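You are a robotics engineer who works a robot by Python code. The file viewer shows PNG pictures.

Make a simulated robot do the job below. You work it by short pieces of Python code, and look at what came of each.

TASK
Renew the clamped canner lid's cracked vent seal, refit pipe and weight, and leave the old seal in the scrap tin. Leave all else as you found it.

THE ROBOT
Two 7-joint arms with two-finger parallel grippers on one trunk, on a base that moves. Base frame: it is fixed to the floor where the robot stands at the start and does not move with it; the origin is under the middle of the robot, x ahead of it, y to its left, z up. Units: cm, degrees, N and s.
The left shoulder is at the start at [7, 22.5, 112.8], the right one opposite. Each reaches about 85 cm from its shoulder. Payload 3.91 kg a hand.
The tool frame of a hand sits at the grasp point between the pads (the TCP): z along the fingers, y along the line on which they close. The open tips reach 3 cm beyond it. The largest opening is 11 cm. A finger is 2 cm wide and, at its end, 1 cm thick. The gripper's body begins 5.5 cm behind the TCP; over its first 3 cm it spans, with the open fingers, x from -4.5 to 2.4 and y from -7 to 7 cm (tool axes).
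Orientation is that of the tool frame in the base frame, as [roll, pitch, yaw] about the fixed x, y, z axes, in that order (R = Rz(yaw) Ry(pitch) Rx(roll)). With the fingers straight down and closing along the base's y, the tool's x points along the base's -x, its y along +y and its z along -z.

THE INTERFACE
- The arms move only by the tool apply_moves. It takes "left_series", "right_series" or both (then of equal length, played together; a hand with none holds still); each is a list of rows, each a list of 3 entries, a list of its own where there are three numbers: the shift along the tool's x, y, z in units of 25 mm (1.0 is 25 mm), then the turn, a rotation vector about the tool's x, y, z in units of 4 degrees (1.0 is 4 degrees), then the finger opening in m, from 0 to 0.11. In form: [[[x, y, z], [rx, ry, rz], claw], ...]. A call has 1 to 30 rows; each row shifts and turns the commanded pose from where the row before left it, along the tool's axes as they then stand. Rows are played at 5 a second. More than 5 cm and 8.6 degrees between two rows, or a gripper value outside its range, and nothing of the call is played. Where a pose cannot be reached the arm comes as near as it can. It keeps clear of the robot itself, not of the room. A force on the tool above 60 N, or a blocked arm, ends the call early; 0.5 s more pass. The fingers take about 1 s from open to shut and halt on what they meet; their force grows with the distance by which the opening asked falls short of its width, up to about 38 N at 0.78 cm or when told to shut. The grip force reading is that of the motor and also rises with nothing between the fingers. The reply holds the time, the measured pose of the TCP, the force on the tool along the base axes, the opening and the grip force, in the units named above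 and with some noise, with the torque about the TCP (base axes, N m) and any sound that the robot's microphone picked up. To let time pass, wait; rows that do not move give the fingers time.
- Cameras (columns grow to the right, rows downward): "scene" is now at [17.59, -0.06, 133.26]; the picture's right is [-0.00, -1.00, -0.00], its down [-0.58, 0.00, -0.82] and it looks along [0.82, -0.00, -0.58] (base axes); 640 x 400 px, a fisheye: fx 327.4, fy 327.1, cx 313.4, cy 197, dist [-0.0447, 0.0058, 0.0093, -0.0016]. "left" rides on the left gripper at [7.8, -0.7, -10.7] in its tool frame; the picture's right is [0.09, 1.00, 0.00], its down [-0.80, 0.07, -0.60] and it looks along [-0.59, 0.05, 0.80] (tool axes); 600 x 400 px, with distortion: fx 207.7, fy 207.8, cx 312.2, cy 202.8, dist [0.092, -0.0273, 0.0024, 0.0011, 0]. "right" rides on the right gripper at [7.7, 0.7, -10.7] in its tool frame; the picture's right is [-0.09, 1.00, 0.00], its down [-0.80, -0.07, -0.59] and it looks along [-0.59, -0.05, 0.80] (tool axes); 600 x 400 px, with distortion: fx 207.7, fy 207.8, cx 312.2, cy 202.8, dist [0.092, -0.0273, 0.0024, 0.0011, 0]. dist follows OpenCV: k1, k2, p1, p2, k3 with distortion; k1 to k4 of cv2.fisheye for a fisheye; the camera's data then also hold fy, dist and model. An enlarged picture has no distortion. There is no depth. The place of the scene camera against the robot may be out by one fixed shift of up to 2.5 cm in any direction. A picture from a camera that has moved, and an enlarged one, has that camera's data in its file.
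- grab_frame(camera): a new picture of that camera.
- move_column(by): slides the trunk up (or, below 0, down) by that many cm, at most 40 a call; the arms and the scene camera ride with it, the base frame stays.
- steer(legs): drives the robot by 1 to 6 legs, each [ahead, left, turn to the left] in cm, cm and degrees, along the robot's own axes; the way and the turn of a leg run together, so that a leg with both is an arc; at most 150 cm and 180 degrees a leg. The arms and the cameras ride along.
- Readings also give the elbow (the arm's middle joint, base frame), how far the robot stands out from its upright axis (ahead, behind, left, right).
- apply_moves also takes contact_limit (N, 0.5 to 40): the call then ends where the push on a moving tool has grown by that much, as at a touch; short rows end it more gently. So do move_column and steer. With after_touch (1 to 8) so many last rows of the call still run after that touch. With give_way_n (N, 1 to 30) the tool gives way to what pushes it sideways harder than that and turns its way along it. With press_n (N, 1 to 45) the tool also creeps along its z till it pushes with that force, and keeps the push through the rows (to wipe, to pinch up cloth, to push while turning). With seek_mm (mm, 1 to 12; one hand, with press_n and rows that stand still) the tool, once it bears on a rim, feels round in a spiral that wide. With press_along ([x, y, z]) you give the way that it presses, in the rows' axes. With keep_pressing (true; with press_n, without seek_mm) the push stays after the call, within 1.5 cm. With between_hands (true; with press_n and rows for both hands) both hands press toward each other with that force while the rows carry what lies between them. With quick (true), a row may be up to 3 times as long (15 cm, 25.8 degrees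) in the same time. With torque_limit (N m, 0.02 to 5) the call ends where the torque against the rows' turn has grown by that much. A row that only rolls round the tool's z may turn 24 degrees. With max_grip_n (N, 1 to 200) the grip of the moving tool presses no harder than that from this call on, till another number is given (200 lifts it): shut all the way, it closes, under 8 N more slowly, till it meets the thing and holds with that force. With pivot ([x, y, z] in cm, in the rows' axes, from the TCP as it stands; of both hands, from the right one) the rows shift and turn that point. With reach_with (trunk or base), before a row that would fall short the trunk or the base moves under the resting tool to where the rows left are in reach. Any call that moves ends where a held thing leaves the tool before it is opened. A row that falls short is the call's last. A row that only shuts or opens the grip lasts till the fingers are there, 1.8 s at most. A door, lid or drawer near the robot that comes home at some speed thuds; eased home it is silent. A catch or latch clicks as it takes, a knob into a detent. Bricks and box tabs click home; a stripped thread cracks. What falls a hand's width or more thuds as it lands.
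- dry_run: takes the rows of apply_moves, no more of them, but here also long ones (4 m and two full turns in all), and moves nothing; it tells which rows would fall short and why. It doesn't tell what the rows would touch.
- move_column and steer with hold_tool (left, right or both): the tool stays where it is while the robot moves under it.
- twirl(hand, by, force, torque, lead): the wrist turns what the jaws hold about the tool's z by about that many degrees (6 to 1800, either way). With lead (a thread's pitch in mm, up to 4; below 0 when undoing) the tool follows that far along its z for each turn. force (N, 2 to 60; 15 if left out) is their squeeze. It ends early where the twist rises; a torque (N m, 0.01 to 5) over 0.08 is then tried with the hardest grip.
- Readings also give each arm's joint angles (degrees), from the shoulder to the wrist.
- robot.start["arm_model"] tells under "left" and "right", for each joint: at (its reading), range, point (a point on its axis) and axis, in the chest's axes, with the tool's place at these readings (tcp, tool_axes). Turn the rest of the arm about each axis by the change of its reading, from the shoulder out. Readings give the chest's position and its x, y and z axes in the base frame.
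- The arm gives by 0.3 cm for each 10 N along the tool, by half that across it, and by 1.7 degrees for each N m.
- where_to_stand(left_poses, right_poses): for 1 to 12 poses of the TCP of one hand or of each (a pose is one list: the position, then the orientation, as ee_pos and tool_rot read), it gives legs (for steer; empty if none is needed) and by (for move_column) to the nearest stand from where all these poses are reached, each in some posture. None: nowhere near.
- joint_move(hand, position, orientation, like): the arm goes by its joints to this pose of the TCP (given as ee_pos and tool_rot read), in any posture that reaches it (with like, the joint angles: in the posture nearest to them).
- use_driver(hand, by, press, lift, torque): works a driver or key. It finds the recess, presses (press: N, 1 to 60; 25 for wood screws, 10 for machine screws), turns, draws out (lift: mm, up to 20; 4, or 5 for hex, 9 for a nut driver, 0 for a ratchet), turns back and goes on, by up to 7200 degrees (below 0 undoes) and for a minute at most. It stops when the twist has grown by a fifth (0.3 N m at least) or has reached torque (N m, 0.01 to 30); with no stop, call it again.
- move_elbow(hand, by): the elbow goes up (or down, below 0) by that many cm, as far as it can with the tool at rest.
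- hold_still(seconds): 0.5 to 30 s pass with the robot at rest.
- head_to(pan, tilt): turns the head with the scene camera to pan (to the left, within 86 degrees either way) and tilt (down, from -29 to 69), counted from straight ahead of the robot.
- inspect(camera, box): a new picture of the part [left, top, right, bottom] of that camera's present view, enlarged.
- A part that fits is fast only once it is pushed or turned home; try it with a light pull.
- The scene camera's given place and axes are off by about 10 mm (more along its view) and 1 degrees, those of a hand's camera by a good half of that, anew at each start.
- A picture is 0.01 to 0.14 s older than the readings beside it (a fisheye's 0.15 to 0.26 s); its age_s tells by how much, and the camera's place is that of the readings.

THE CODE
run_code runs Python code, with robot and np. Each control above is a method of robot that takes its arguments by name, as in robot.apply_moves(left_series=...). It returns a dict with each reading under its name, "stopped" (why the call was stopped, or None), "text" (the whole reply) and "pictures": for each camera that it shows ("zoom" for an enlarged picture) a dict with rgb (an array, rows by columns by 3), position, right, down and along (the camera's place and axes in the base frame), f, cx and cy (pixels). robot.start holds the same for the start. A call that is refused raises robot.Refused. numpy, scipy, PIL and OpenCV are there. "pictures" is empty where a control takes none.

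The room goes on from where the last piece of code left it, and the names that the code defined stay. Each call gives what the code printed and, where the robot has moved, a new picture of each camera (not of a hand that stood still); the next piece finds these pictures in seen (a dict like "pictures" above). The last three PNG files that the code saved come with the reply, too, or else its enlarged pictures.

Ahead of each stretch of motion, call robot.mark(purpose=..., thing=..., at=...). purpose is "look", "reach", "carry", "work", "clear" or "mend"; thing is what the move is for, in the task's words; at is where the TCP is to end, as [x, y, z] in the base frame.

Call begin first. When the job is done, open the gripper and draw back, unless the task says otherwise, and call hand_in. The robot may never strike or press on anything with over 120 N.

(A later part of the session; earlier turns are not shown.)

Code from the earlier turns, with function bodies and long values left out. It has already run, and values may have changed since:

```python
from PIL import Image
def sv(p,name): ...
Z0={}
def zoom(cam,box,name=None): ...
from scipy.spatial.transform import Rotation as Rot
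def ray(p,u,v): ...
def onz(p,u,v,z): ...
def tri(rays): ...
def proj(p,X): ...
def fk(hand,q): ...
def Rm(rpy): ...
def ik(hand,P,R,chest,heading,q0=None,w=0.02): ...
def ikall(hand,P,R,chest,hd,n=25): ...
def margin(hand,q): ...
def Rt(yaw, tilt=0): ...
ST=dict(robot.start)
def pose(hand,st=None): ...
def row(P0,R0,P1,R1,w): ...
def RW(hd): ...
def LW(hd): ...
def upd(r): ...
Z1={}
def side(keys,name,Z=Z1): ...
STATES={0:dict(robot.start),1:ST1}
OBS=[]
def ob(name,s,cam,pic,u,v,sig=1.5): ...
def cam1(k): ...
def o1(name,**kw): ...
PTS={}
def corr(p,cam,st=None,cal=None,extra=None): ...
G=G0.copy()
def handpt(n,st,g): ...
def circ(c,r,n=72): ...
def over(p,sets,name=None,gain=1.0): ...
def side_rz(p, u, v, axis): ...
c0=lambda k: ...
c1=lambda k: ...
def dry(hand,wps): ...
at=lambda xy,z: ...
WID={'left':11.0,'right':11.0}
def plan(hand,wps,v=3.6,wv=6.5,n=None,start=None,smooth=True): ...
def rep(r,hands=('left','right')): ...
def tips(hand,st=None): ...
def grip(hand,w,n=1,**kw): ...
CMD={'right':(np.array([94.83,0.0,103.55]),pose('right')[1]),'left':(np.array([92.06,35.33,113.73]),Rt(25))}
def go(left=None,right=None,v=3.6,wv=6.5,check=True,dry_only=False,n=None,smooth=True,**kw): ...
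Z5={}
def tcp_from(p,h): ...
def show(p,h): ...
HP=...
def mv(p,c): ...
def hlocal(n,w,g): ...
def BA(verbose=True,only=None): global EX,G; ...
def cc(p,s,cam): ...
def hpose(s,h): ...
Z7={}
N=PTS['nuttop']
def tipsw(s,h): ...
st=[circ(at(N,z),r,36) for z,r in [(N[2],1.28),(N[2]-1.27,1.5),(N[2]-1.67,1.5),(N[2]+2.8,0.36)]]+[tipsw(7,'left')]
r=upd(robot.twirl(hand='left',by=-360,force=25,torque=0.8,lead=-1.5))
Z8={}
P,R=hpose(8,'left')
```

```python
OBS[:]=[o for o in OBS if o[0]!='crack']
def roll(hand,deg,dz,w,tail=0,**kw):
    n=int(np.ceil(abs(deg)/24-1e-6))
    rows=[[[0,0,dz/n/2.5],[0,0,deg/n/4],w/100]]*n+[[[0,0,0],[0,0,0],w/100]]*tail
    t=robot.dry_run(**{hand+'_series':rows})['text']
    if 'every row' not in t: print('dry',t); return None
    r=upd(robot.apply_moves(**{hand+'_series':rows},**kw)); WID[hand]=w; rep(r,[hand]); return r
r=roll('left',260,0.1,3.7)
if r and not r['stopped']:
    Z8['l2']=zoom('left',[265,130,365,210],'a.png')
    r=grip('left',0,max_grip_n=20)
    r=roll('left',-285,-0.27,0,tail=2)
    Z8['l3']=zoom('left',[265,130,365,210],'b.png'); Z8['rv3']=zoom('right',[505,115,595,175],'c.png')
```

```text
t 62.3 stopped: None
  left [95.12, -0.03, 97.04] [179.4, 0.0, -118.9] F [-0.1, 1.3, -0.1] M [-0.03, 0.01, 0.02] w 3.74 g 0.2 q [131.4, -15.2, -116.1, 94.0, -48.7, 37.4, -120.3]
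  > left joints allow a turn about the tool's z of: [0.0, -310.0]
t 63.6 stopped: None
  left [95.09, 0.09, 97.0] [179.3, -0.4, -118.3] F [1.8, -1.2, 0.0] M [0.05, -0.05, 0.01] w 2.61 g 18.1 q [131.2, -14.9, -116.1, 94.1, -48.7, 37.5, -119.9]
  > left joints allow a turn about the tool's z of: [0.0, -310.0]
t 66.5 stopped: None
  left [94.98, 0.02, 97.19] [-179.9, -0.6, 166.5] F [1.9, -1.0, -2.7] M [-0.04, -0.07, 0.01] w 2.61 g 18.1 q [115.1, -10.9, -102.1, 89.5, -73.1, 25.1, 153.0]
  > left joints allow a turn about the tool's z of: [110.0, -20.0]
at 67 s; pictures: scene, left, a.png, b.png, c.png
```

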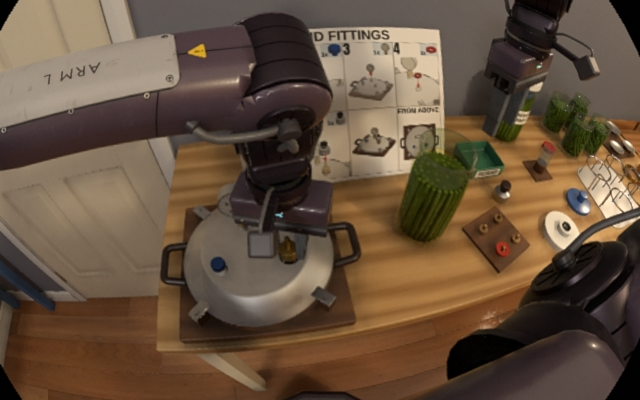

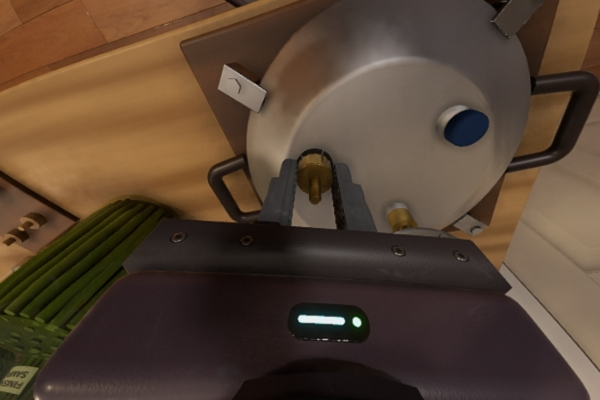

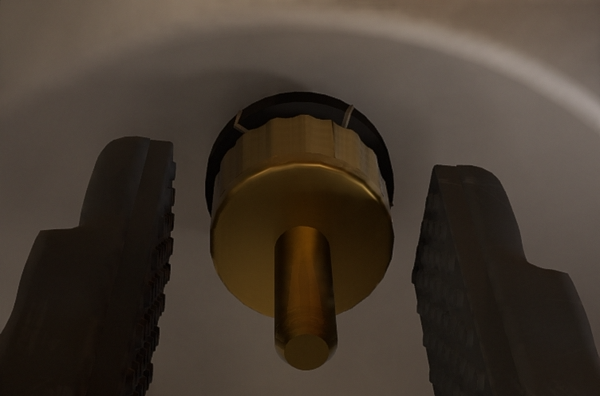

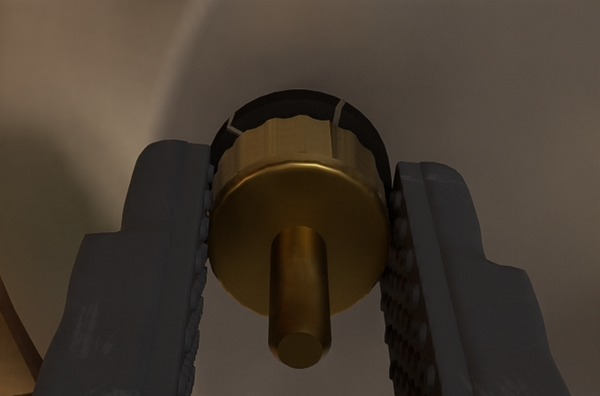

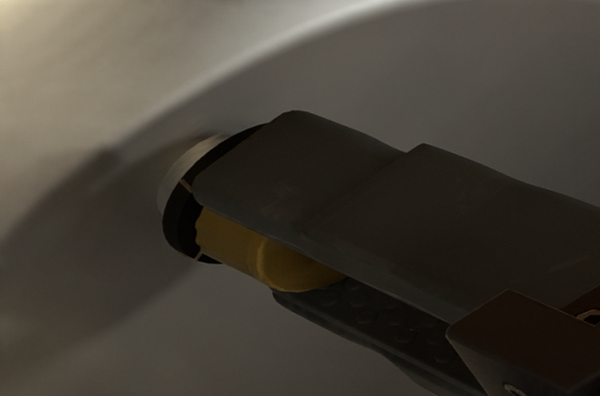

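```python
TURN=645
def stroke_undo():
    global TURN
    r=grip('left',3.7)
    r=roll('left',285,0.2,3.7)
    if not r or r['stopped']: return None
    r=grip('left',0,max_grip_n=20)
    r=roll('left',-285,-0.33,0,tail=2)
    TURN+=285
    return r
for i in range(2):
    r=stroke_undo()
    if not r or r['stopped'] or r['left_ft_force'][2]>-1.8: break
print(TURN)
Z8['l4']=zoom('left',[265,130,365,210],'a.png'); Z8['rv4']=zoom('right',[505,115,595,175],'b.png'); Z8['s4']=zoom('scene',[255,205,325,275],'c.png')
```

```text
t 67.5 stopped: None
  left [94.93, -0.03, 97.26] [-179.9, -0.7, 166.5] F [0.1, 0.2, -0.7] M [-0.01, -0.01, 0.03] w 3.74 g 0.0 q [115.1, -11.0, -102.0, 89.3, -73.2, 25.3, 152.8]
  > left joints allow a turn about the tool's z of: [110.0, -20.0]
t 70.4 stopped: None
  left [94.92, 0.17, 97.14] [179.3, -0.2, -119.0] F [0.1, 0.3, 0.0] M [0.01, -0.03, 0.05] w 3.74 g 0.1 q [131.9, -14.9, -116.4, 94.6, -47.9, 37.5, -119.8]
  > left joints allow a turn about the tool's z of: [0.0, -310.0]
t 71.4 stopped: None
  left [95.0, 0.08, 96.91] [179.4, -0.2, -118.7] F [1.4, -1.5, -0.6] M [0.0, -0.07, -0.05] w 2.65 g 18.6 q [131.8, -15.0, -116.4, 94.4, -48.0, 37.6, -119.6]
  > left joints allow a turn about the tool's z of: [0.0, -310.0]
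t 74.3 stopped: None
  left [95.07, -0.04, 97.24] [-179.8, -0.6, 166.5] F [1.8, -2.9, -5.9] M [-0.04, -0.03, -0.05] w 2.64 g 18.0 q [115.2, -10.8, -102.1, 89.7, -73.0, 25.2, 153.1]
  > left joints allow a turn about the tool's z of: [110.0, -20.0]
t 76.1 stopped: None
  left [95.08, -0.06, 97.22] [-179.9, -0.7, 167.1] F [0.4, -0.2, -0.3] M [0.02, 0.01, -0.03] w 3.73 g 0.0 q [115.0, -11.1, -102.2, 89.1, -73.2, 25.3, 153.3]
  > left joints allow a turn about the tool's z of: [110.0, -20.0]
t 79.1 stopped: None
  left [94.97, -0.02, 97.01] [179.3, -0.2, -118.9] F [-0.3, 0.1, -0.7] M [-0.01, 0.02, 0.0] w 3.73 g 0.1 q [132.1, -15.3, -116.6, 94.3, -47.6, 37.9, -119.6]
  > left joints allow a turn about the tool's z of: [0.0, -310.0]
t 80.2 stopped: None
  left [95.01, -0.0, 97.06] [179.3, 0.0, -118.5] F [-0.9, 1.3, -0.6] M [0.04, 0.07, 0.0] w 2.66 g 18.0 q [132.1, -15.4, -116.5, 94.1, -47.8, 38.0, -119.3]
  > left joints allow a turn about the tool's z of: [0.0, -310.0]
t 83.1 stopped: None
  left [94.93, -0.0, 97.41] [180.0, -0.8, 166.3] F [1.7, 0.7, -0.6] M [0.03, -0.03, 0.02] w 2.63 g 17.9 q [116.4, -11.3, -102.8, 89.4, -72.2, 26.6, 153.2]
  > left joints allow a turn about the tool's z of: [110.0, -20.0]
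1215
at 83 s; pictures: scene, left, a.png, b.png, c.png
```

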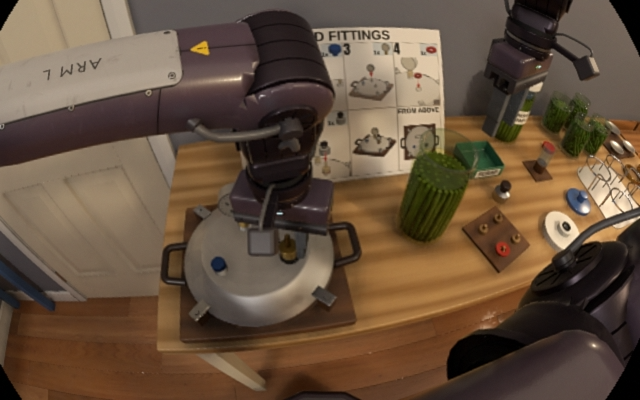

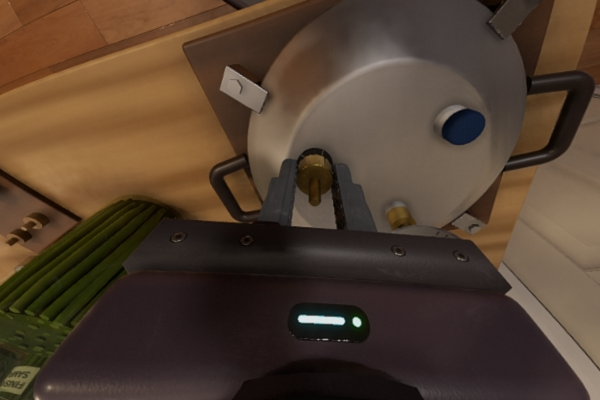

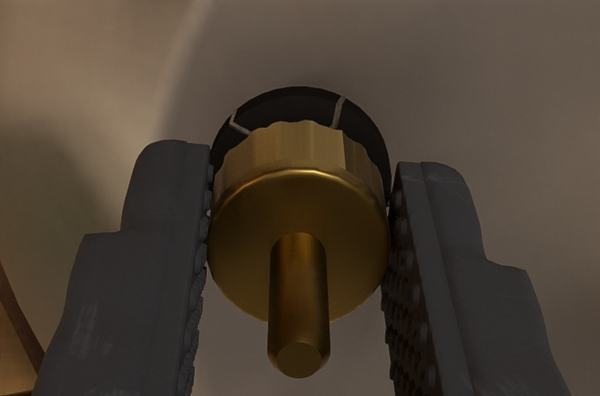

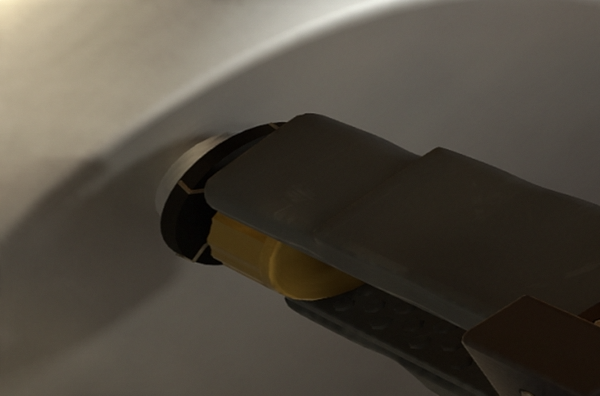

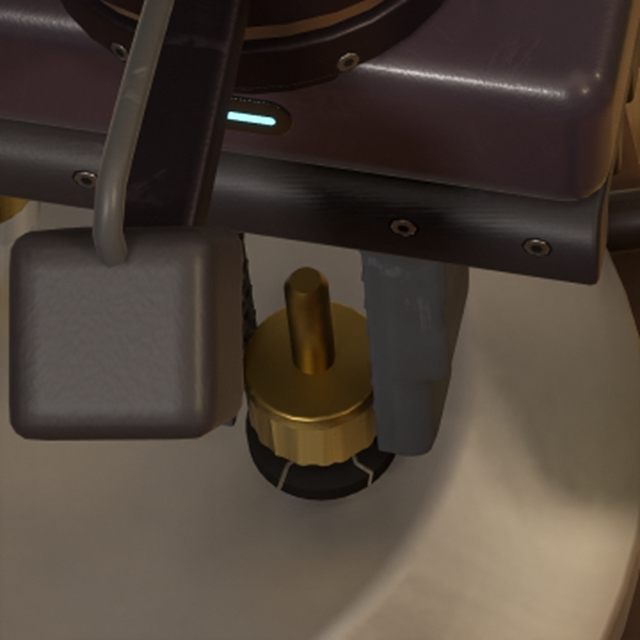

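```python
STATES[9]=dict(ST); HP[(9,'left')]=Z8['l4']; HP[(9,'right')]=Z8['rv4']
Pc,Rc_=tcp_from(Z8['l4'],'left'); print(Pc,Rot.from_matrix(Rc_).as_euler('xyz',degrees=True))
LFREE=(np.array([94.99,-0.02,97.42]),pose('left')[1]); CMD['left']=LFREE
robot.mark(purpose='carry',thing='vent pipe (lift off and hold aside)',at=[93,22,108])
r=go(left=[(LFREE[0]+[0,0,2.5],LFREE[1],0)],n=7,contact_limit=6)
STATES[10]=dict(ST); Z10={}
Z10['l']=zoom('left',[265,115,365,210],'a.png'); Z10['rv']=zoom('right',[505,115,595,175],'b.png'); Z10['s']=zoom('scene',[255,205,325,275],'c.png')
```

```text
[95.14 -0.07 97.38] [179.95  -0.87 166.41]
t 84.8 stopped: None
  left [95.1, 0.08, 99.84] [-179.8, -0.9, 166.2] F [0.3, -0.5, -0.3] M [-0.02, -0.01, 0.0] w 2.63 g 18.4 q [121.7, -10.9, -103.2, 90.1, -70.4, 31.6, 153.9]
  > left joints allow a turn about the tool's z of: [100.0, -20.0]
at 85 s; pictures: scene, left, a.png, b.png, c.png
```

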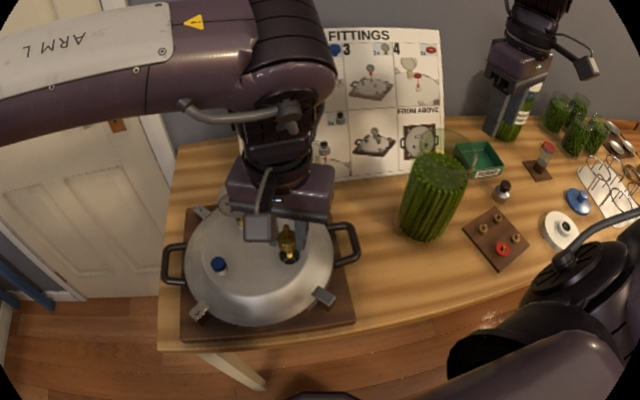

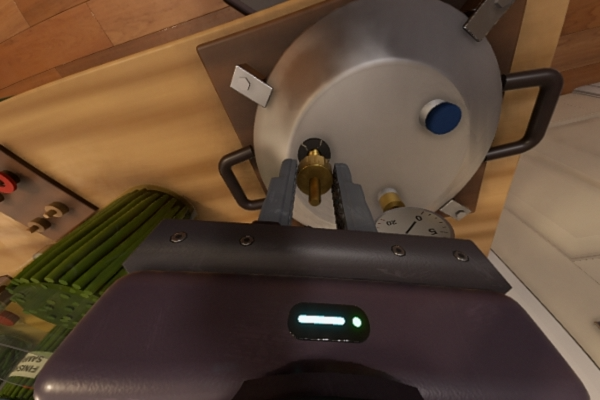

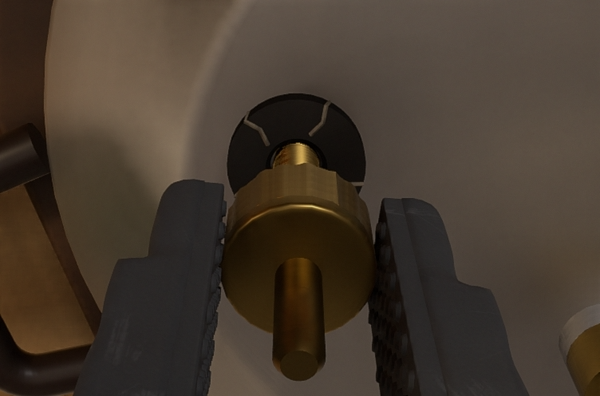

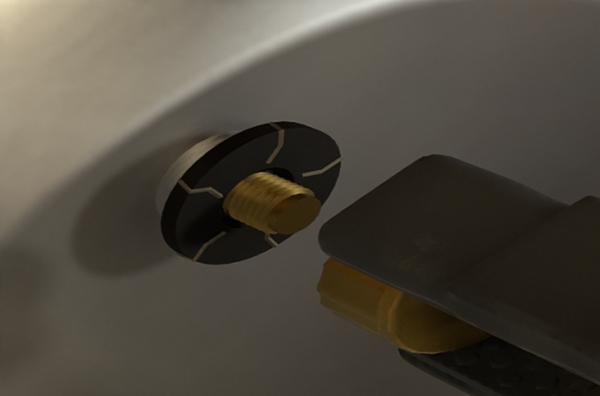

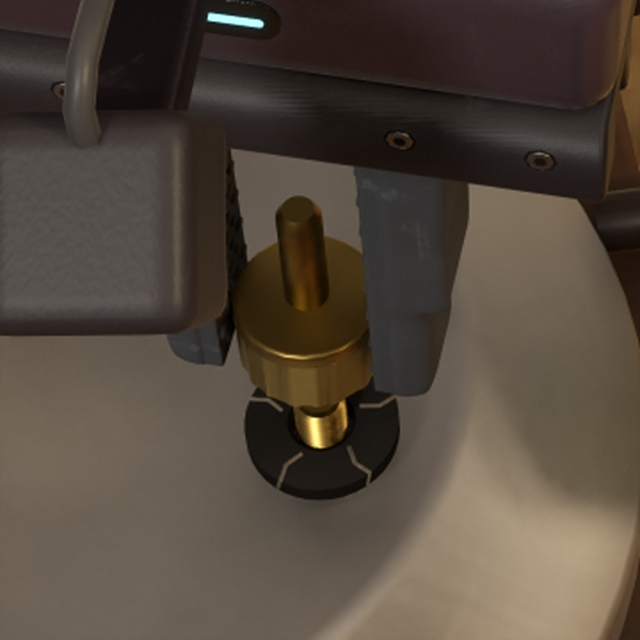

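```python
HP[(10,'left')]=Z10['l']; HP[(10,'right')]=Z10['rv']
def on_cyl(p,u,v,axis,r):
    o,d=ray(p,u,v); a=d[:2]@d[:2]; b=2*d[:2]@(o[:2]-axis[:2]); c=(o[:2]-axis[:2])@(o[:2]-axis[:2])-r*r
    return o+d*(-b-np.sqrt(b*b-4*a*c))/2/a
V=np.array([95.03,-0.03]); p=cc(Z0['vent'],0,'scene')
print('lid surf',on_cyl(p,326,447,V,0.85),'seal bottom',on_cyl(p,323,434,V,1.5))
p=cc(Z10['rv'],7,'right'); print('lid surf',on_cyl(p,174,161,V,0.85),'seal bot',on_cyl(p,179,181,V,1.5),'seal top',on_cyl(p,191,190,V,1.5),'stud top',side_rz(p,296,214,V))
robot.mark(purpose='reach',thing='old vent seal',at=[95.03,0,95.8])
RL=Rt(-14)
r=go(left=[(np.array([93.8,2.5,104.5]),RL,0),(np.array([91,23,107]),RL,0)],right=[(np.array([99,-12,111.5]),Rt(38),4.8),(at(V+[.3,-1.5],106),Rt(45),4.4),(at(V,100),Rt(46),4.2)],v=3.0)
STATES[11]=dict(ST); Z11={}
Z11['r']=zoom('right',[255,115,370,192],'a.png'); Z11['s']=zoom('scene',[255,205,325,275],'b.png')
```

```text
lid surf [94.19 -0.14 92.22] seal bottom [93.53 -0.06 93.08]
lid surf [95.05 -0.88 91.89] seal bot [95.38 -1.49 92.93] seal top [95.44 -1.47 93.3 ] stud top [ 0.03 94.24]
t 88.9 stopped: None
  left [90.97, 22.99, 107.01] [179.9, 0.1, 166.2] F [0.4, -0.4, 0.4] M [0.0, 0.02, 0.03] w 2.63 g 18.1 q [139.3, 25.1, -118.4, 111.2, -69.3, 38.8, 133.2]
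  right [94.84, -0.23, 99.94] [179.8, -0.3, -134.0] F [0.4, 0.2, 0.1] M [0.01, 0.0, 0.04] w 4.39 g 0.1 q [-43.5, 142.1, 58.5, 130.3, -66.3, 26.9, 156.9]
  > left joints allow a turn about the tool's z of: [320.0, -40.0]
  > right joints allow a turn about the tool's z of: [10.0, -330.0]
at 89 s; pictures: scene, right, left, a.png, b.png
```

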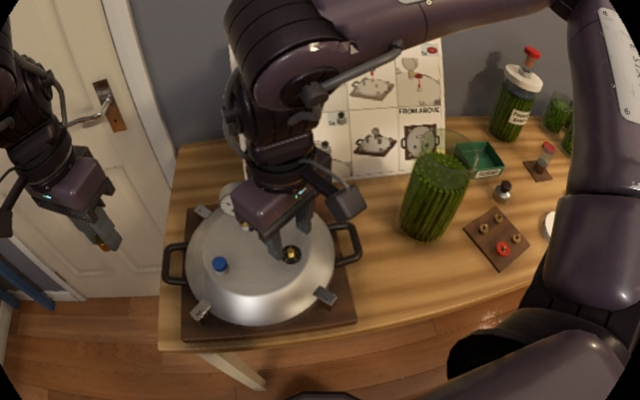

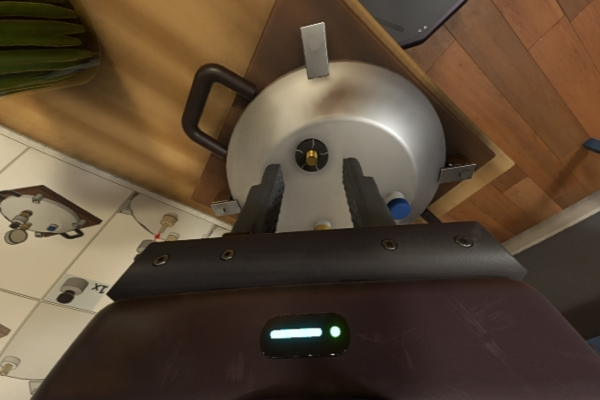

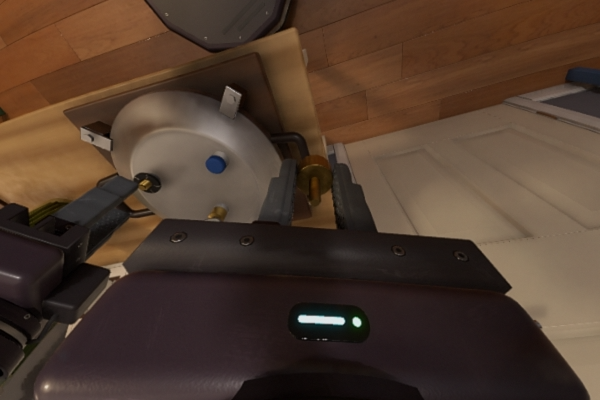

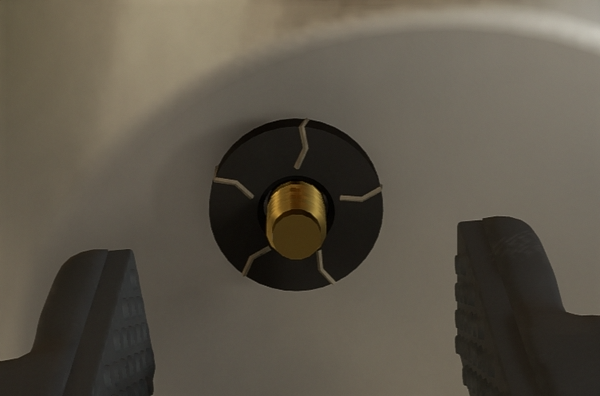

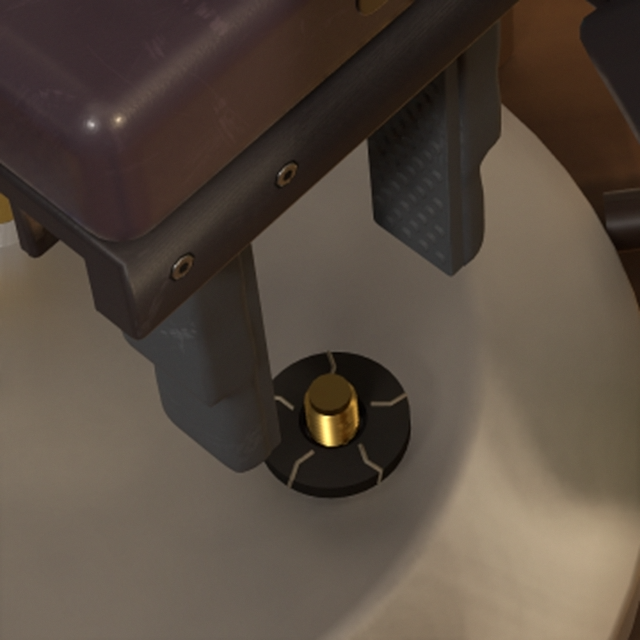

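```python
Z11['l']=zoom('left',[100,155,190,215]); Image.fromarray(np.clip(Z11['l']['rgb']*1.5,0,255).astype(np.uint8)).save('a.png')
HP[(11,'left')]=Z11['l']; HP[(11,'right')]=Z11['r']
ob('stud',11,'right',Z11['r'],296,236); ob('stud',11,'scene',Z11['s'],330,392); ob('stud',10,'right',Z10['rv'],296,214)
# crack kinks
for n,a,b,c in [('kA',(306,150),(368,462),None),('kB',(237,183),(389,404),(281,143)),('kC',(360,199),(297,462),None)]:
    ob(n,11,'right',Z11['r'],*a); ob(n,11,'scene',Z11['s'],*b)
ob('kA',10,'right',Z10['rv'],281,143); ob('kB',10,'right',Z10['rv'],209,190)
for n,uv in [(('f',1,-1),(451,275)),(('f',-1,-1),(374,220)),(('s',0,1),(287,175)),(('s',1,1),(182,267))]: ob(('right',)+n,11,'scene',Z11['s'],*uv,sig=2.5)
for n,uv in [((1,-1),(131,250)),((1,1),(458,222))]: ob(('right','f')+n,11,'right',Z11['r'],*uv,sig=2.5)
BA(only=['stud','kA','kB','kC','nuttop','pipetip','pegred'])
P,R=hpose(11,'right'); print(P,Rot.from_matrix(R).as_euler('xyz',degrees=True),'stud in tool',R.T@(PTS['stud']-P),tcp_from(Z11['r'],'right')[0])
print(proj(cc(Z11['l'],11,'left'),PTS['stud']))
```

```text
rms 0.7259661957176266
{'scene': array([ 0.42,  0.74,  0.04,  0.35, -0.35,  0.47]), 'left': array([-0.17,  0.45, -0.28,  0.05,  0.07, -0.25]), 'right': array([-0.07,  0.38,  0.08,  0.42,  0.09,  0.09]), 'shift': array([ 0.29, -0.74, -0.9 ])}
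G [ 0.97  0.09  2.98  2.37  2.53  4.61 -6.41]
  big ntip 1 right [-8.44  0.06]
  big ('right', 's', 1, 1) 0 scene [7.73 0.76]
  big ('right', 'f', -1, -1) 2 right [ 1.72 -4.94]
stud [95.05 -0.09 94.38] [0.06 0.06 0.14]
kA [94.07 -0.72 93.43] [0.06 0.06 0.14]
kB [95.31 -1.18 93.41] [0.06 0.06 0.14]
kC [94.17  0.61 93.35] [0.07 0.07 0.17]
nuttop [95.02 -0.05 94.91] [0.04 0.03 0.11]
pipetip [95.03 -0.07 97.54] [0.04 0.04 0.11]
pegred [ 95.19 -38.06  88.86] [0.05 0.05 0.12]
[ 94.86  -0.22 100.01] [ 179.67   -0.3  -133.95] stud in tool [-0.25 -0.08  5.63] [ 94.89  -0.22 100.07]
[269.75 211.93]
at 89 s; pictures: a.png
```

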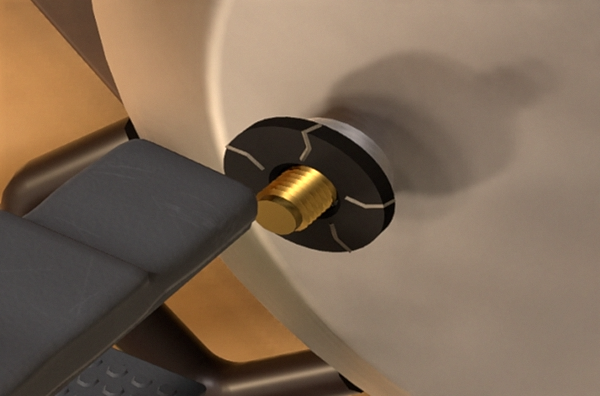

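```python
ob('stud',11,'left',Z11['l'],276,216); ob('kC',11,'left',Z11['l'],308,146); ob('kA',11,'left',Z11['l'],244,152)
V=np.array([95.04,-0.07])
off=at(V,95.65)-P
r=go(right=[(CMD['right'][0]+off*[1,1,.45],Rt(46),4.2),(CMD['right'][0]+off,Rt(46),4.2)],n=7,contact_limit=6)
STATES[12]=dict(ST); Z12={}
Z12['r']=zoom('right',[255,130,370,207],'a.png'); Z12['l']=zoom('left',[100,155,190,215],'b.png'); Z12['s']=zoom('scene',[255,205,325,275],'c.png')
print(tcp_from(Z12['r'],'right')[0])
```

```text
t 91.2 stopped: None
  right [94.84, 0.02, 95.6] [179.8, -0.3, -134.0] F [0.7, -0.5, 0.1] M [0.0, -0.05, -0.02] w 4.39 g 0.0 q [-48.9, 144.2, 54.9, 130.2, -62.4, 19.5, 157.9]
  > right joints allow a turn about the tool's z of: [10.0, -330.0]
[94.74  0.15 95.63]
at 91 s; pictures: scene, right, a.png, b.png, c.png
```

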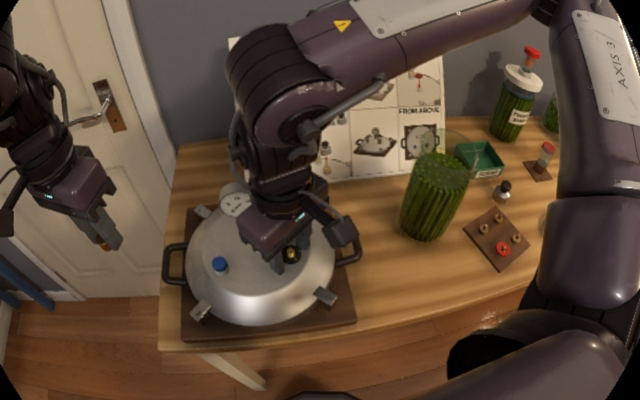

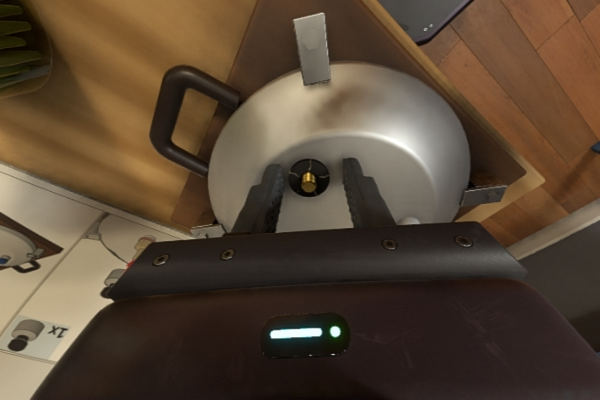

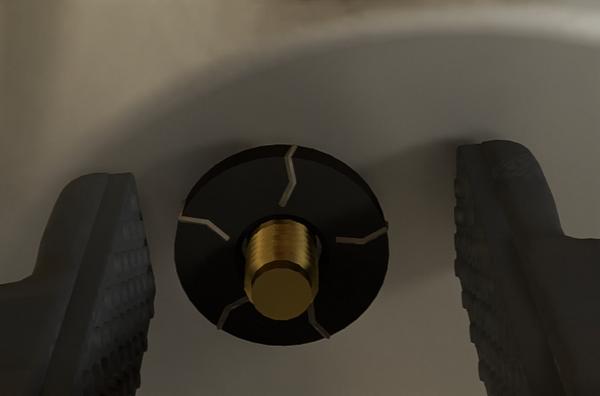

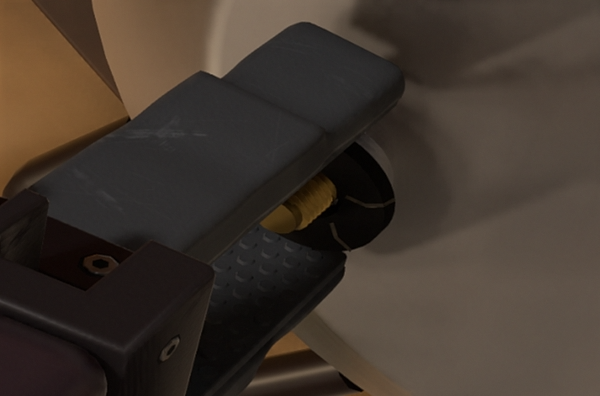

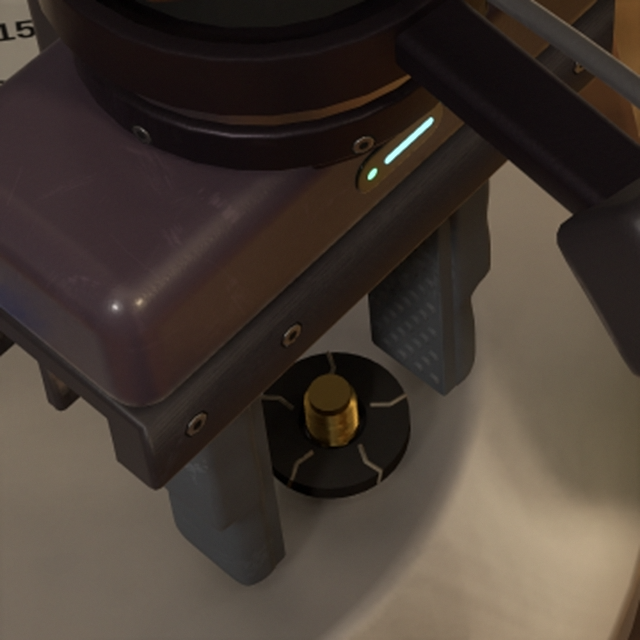

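```python
HP[(12,'right')]=Z12['r']; HP[(12,'left')]=Z12['l']
ob('stud',12,'right',Z12['r'],282,294); ob('kA',12,'right',Z12['r'],293,180); ob('kB',12,'right',Z12['r'],207,222); ob('kC',12,'right',Z12['r'],363,241)
r=go(right=[(CMD['right'][0]+[0.26,-0.2,0],Rt(46),3.6)],n=1)
r=grip('right',0,max_grip_n=9)
Z12['r2']=zoom('right',[255,130,370,207],'a.png'); print(tcp_from(Z12['r2'],'right')[0],CMD['right'][0])
OLDCMD=CMD['right'][0].copy()
if 2.6<r['right_width']<3.2:
    robot.mark(purpose='carry',thing='old vent seal, to the scrap tin',at=[118.7,-42.3,90.5])
    r=go(right=[(CMD['right'][0]+[0,0,2.5],Rt(46),0)],n=7,contact_limit=7)
    Z12['r3']=zoom('right',[255,130,370,207],'b.png'); Z12['s3']=zoom('scene',[255,205,325,275],'c.png'); print(tcp_from(Z12['r3'],'right')[0])
```

```text
t 92.9 stopped: None
  right [94.97, -0.16, 95.56] [179.7, -0.4, -133.9] F [0.5, -0.4, 0.5] M [0.02, 0.0, 0.0] w 3.55 g 0.0 q [-48.8, 143.6, 54.4, 130.1, -62.4, 19.5, 157.0]
  > right joints allow a turn about the tool's z of: [10.0, -330.0]
t 93.8 stopped: None
  right [94.86, -0.36, 95.55] [179.8, -0.2, -133.9] F [0.5, 1.0, 1.1] M [0.0, 0.0, 0.01] w 2.95 g 9.8 q [-48.6, 143.7, 54.5, 130.4, -62.5, 19.2, 157.4]
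  > right joints allow a turn about the tool's z of: [10.0, -330.0]
[94.9  -0.32 95.59] [95.47 -0.08 95.64]
t 95.5 stopped: None
  right [94.95, -0.08, 98.05] [179.8, -0.2, -133.9] F [-0.2, -0.3, 0.3] M [-0.01, 0.0, 0.0] w 2.95 g 9.4 q [-45.2, 143.0, 56.0, 130.3, -64.2, 23.6, 157.0]
  > right joints allow a turn about the tool's z of: [20.0, -330.0]
[94.99 -0.14 98.06]
at 96 s; pictures: scene, right, a.png, b.png, c.png
```

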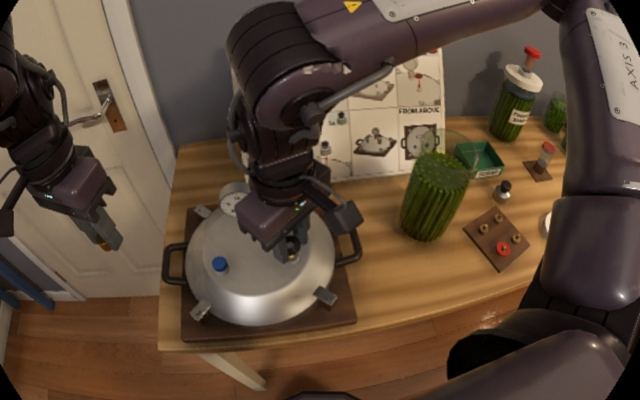

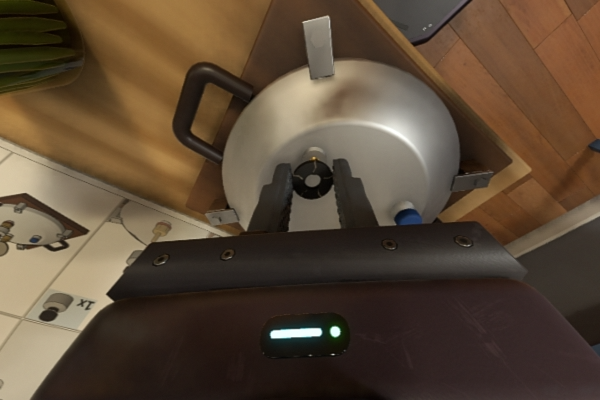

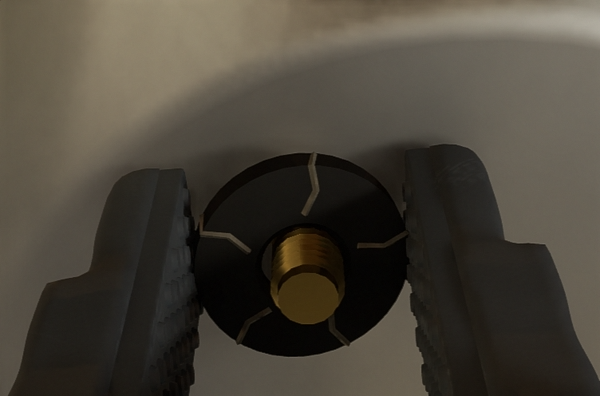

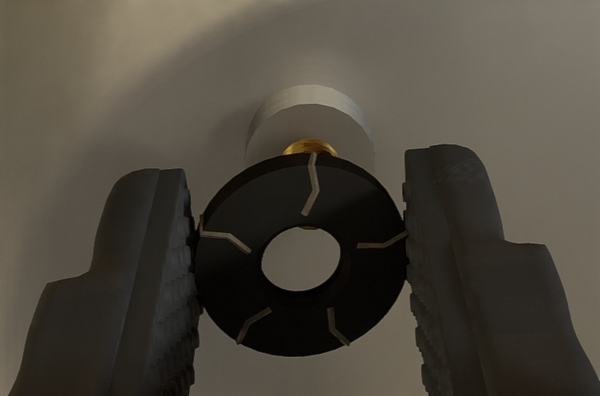

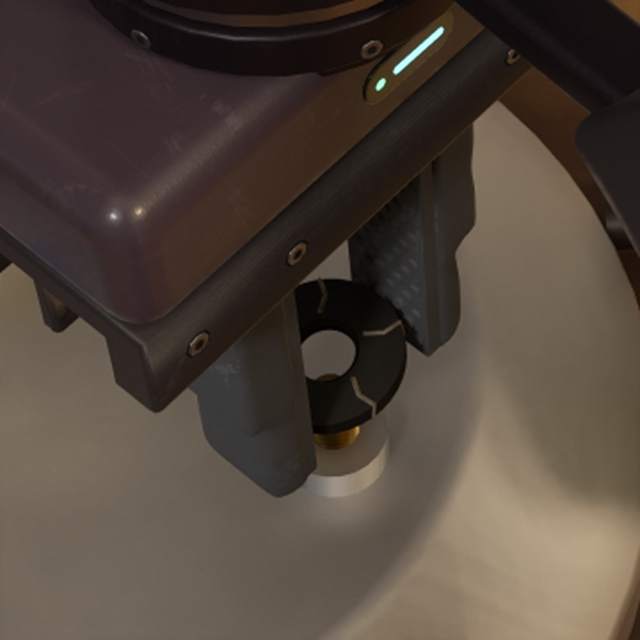

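```python
T=[tri([ray(cc(Z0['pegs'],0,'scene'),*a),ray(cc(Z1['jar'],1,'scene'),*b)])[0] for a,b in [((118,38),(295,159)),((318,27),(446,143)),((404,97),(537,248))]]
print(T); TC=(T[0]+T[2])/2; print(TC)
over(cc(Z7['rt'],7,'right'),[T,[TC]],'a.png',1.3)
print('jar',tri([ray(cc(Z0['jar'],0,'scene'),308,157),ray(cc(Z1['jar'],1,'scene'),270,193)]))
CMD['right']=(tcp_from(Z12['r3'],'right')[0],Rt(46))
rw=[(np.array([95.5,-2,105]),Rt(45),0),(np.array([97.5,-9,111.3]),Rt(39),0),(np.array([103,-23,112.8]),Rt(26),0),(np.array([112,-38,110]),Rt(12),0),(at(TC[:2]+[-1,.3],100),Rt(6),0),(at(TC,93.5),Rt(5),0)]
go(right=rw+[(at(TC,90.2),Rt(5),0)],dry_only=True)
```

```text
[array([122.92, -37.61,  89.27]), array([124.04, -47.09,  89.13]), array([114.91, -47.61,  89.53])]
[118.92 -42.61  89.4 ]
jar (array([102.94, -23.61, 105.13]), [0.02, 0.02])
22 rows; dry: every row is in reach
at 96 s; pictures: scene, a.png
```

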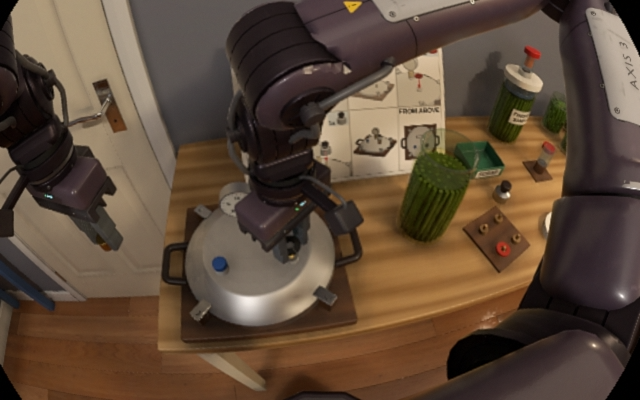

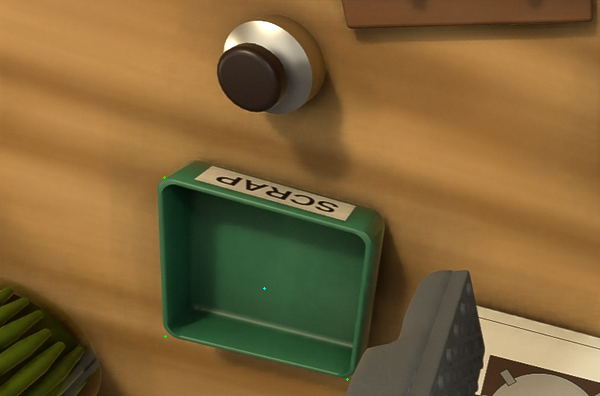

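```python
r=go(right=rw+[(at(TC,90.15),Rt(5),0)],v=3.3)
if r and not r['stopped']:
    robot.mark(purpose='clear',thing='old vent seal',at=[118.9,-42.6,90.2])
    r=grip('right',4.0)
    zoom('right',[225,110,400,225],'a.png')
```

```text
t 101.3 stopped: None
  right [118.77, -42.92, 90.14] [-179.8, -0.4, -174.8] F [0.8, 0.3, 0.2] M [-0.01, -0.01, -0.01] w 2.95 g 9.2 q [-31.6, 118.0, -6.4, 75.8, -55.0, 32.3, 112.6]
  > right joints allow a turn about the tool's z of: [70.0, -330.0]
t 102.1 stopped: None
  right [118.96, -42.72, 90.19] [-179.9, -0.5, -174.8] F [0.0, 0.3, 0.5] M [-0.03, 0.0, -0.03] w 4.03 g 0.0 q [-32.0, 118.1, -6.2, 75.6, -54.9, 32.5, 112.6]
  > right joints allow a turn about the tool's z of: [70.0, -330.0]
at 102 s; pictures: scene, right, a.png
```

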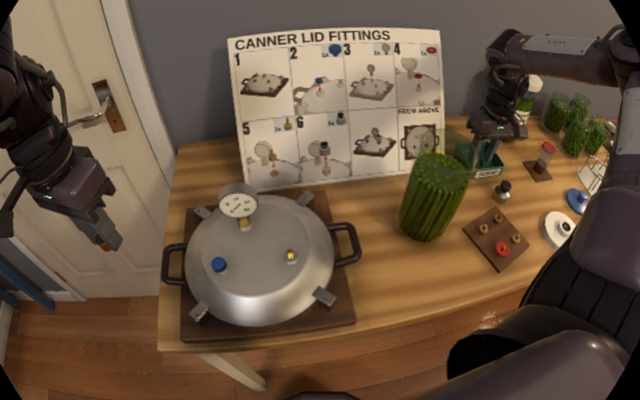

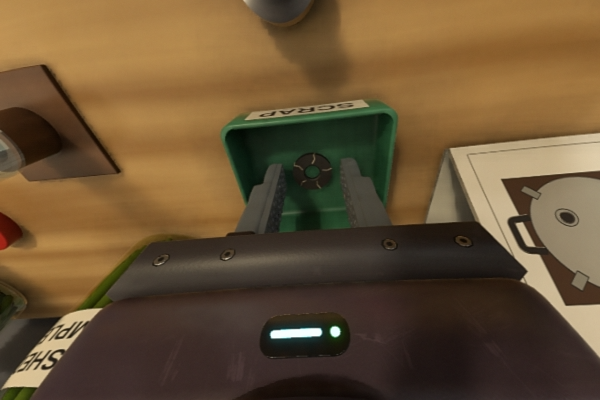

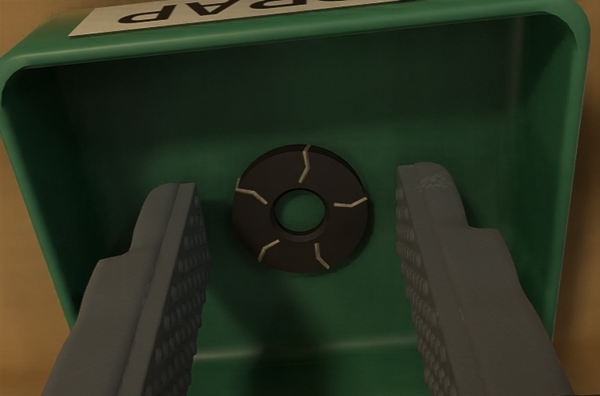

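```python
SN,e=tri([ray(cc(Z1['pegs'],1,'scene'),340,358.5),ray(cc(Z7['rp'],7,'right'),397,53),ray(cc(Z0['pegs'],0,'scene'),334.5,347)]); print(SN,e)
robot.mark(purpose='reach',thing='new vent seal',at=[float(SN[0]),float(SN[1]),90.4])
r=go(right=[(at(TC,94.5),Rt(5),4.1),(np.array([113,-42,98]),Rt(5),4.2),(np.array([100,-39,97.5]),Rt(5),4.4),(at(SN,93.5),Rt(5),4.4)],v=3.0)
STATES[13]=dict(ST); Z13={}
Z13['r']=zoom('right',[255,115,370,192],'a.png'); Z13['s']=zoom('scene',[470,205,545,280],'b.png'); HP[(13,'right')]=Z13['r']
print(show(Z13['r'],'right'))
```

```text
[ 95.19 -38.07  88.24] [0.02, 0.03, 0.03]
t 105.7 stopped: None
  right [95.39, -38.1, 93.68] [-179.9, -0.4, -174.8] F [-0.3, -0.1, 0.1] M [-0.04, 0.01, -0.05] w 4.34 g 0.1 q [35.7, 136.2, -60.4, 132.9, -55.5, 17.0, 122.0]
  > right joints allow a turn about the tool's z of: [50.0, -300.0]
(array([ 95.23, -38.09,  93.92]), array([-179.87,   -0.46, -174.81]))
at 106 s; pictures: scene, right, a.png, b.png
```

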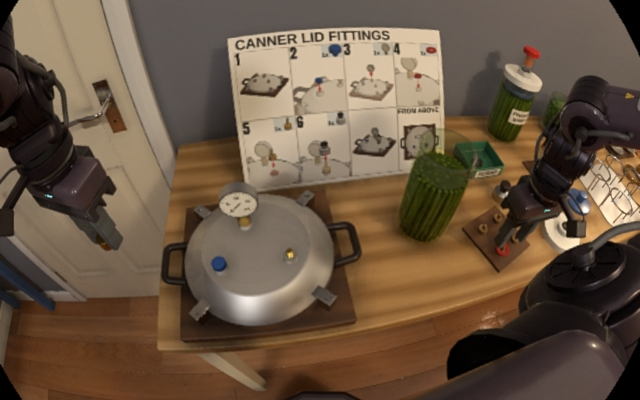

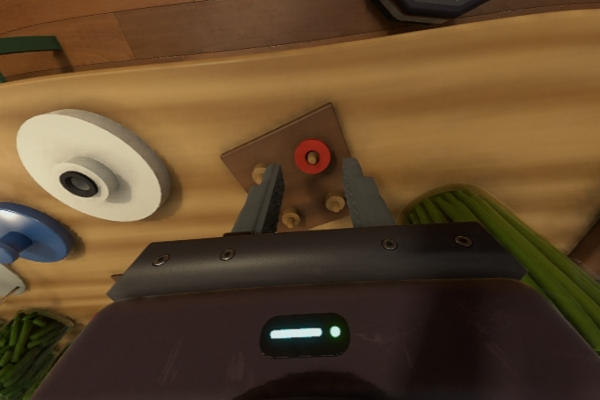

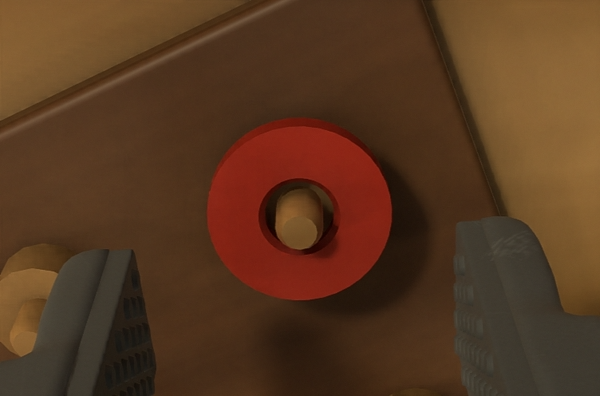

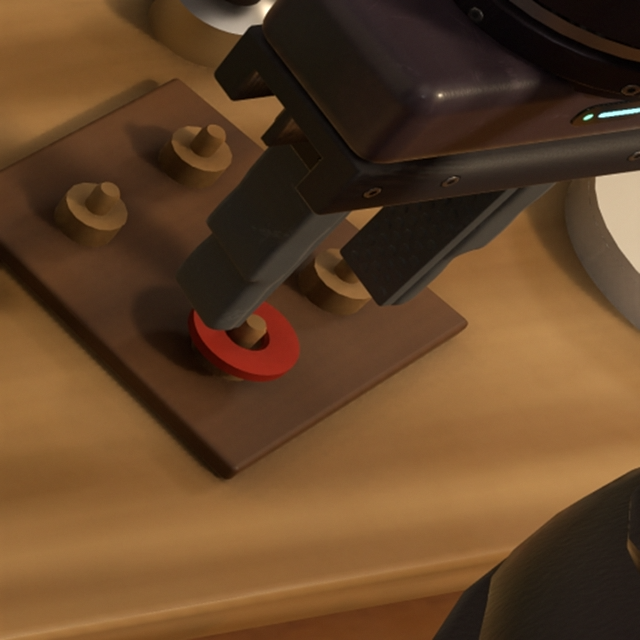

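```python
ob('pegred',13,'right',Z13['r'],299,234); ob('pegred',13,'scene',Z13['s'],257,321); ob('pegL',13,'scene',Z13['s'],109,189); ob('pegB',13,'scene',Z13['s'],216,131)
ob(('right','f',1,-1),13,'scene',Z13['s'],381,305,sig=2.5); ob(('right','f',-1,-1),13,'scene',Z13['s'],341,251,sig=2.5); ob(('right','s',1,1),13,'scene',Z13['s'],373,192); ob(('right','s',0,1),13,'scene',Z13['s'],451,181)
ob('newseal',13,'right',Z13['r'],299.5,214); ob('newseal',1,'scene',Z1['pegs'],340,358.5); ob('newseal',7,'right',Z7['rp'],397,53); ob('newseal',0,'scene',Z0['pegs'],334.5,347)
BA(only=['newseal','pegred','stud','kA'])
P,R=hpose(13,'right'); SN=PTS['newseal']; print(P,R.T@(SN-P))
p=cc(Z13['r'],13,'right'); print('dia',np.linalg.norm(onz(p,207.5,213,SN[2])-onz(p,391.5,213,SN[2])),'hole',np.linalg.norm(onz(p,259,215,SN[2])-onz(p,339,215,SN[2])),'board z',PTS['pbnear'],PTS['pegR'])
off=at(SN,SN[2]+2.25)-P; print(off)
r=go(right=[(CMD['right'][0]+off,Rt(5),4.0)],n=6,contact_limit=6)
STATES[14]=dict(ST); Z14={}
Z14['r']=zoom('right',[255,130,370,207],'a.png'); Z14['s']=zoom('scene',[470,205,545,280],'b.png'); HP[(14,'right')]=Z14['r']
print(show(Z14['r'],'right'))
```

```text
rms 0.7224722086844871
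{'scene': array([ 0.37,  0.7 ,  0.04,  0.3 , -0.34,  0.47]), 'left': array([-0.17,  0.46, -0.28,  0.06,  0.07, -0.24]), 'right': array([-0.07,  0.38,  0.08,  0.4 ,  0.1 ,  0.08]), 'shift': array([ 0.27, -0.79, -0.92])}
G [ 0.97  0.09  2.98  2.37  2.52  4.6  -6.41]
  big ntip 1 right [-8.51  0.03]
  big ('right', 's', 1, 1) 0 scene [7.91 0.79]
  big ('right', 'f', -1, -1) 2 right [ 1.67 -5.2 ]
newseal [ 95.17 -38.08  88.17] [0.05 0.04 0.12]
pegred [ 95.2  -38.08  88.83] [0.05 0.04 0.12]
stud [95.05 -0.05 94.39] [0.05 0.04 0.12]
kA [94.05 -0.7  93.45] [0.04 0.04 0.12]
[ 95.3  -38.07  93.83] [0.08 0.01 5.66]
dia 2.997055493936986 hole 1.3045654811168688 board z [ 91.48 -36.59  86.47] [ 97.25 -42.63  88.75]
[-0.12 -0.01 -3.41]
t 107.8 stopped: None
  right [95.14, -38.0, 90.16] [-179.9, -0.5, -174.8] F [0.1, 0.2, -0.3] M [0.02, -0.04, 0.02] w 4.03 g 0.0 q [34.0, 131.4, -65.3, 131.5, -51.9, 11.1, 121.8]
  > right joints allow a turn about the tool's z of: [50.0, -300.0]
(array([ 95.17, -38.13,  90.04]), array([-179.84,   -0.54, -174.87]))
at 108 s; pictures: scene, right, a.png, b.png
```

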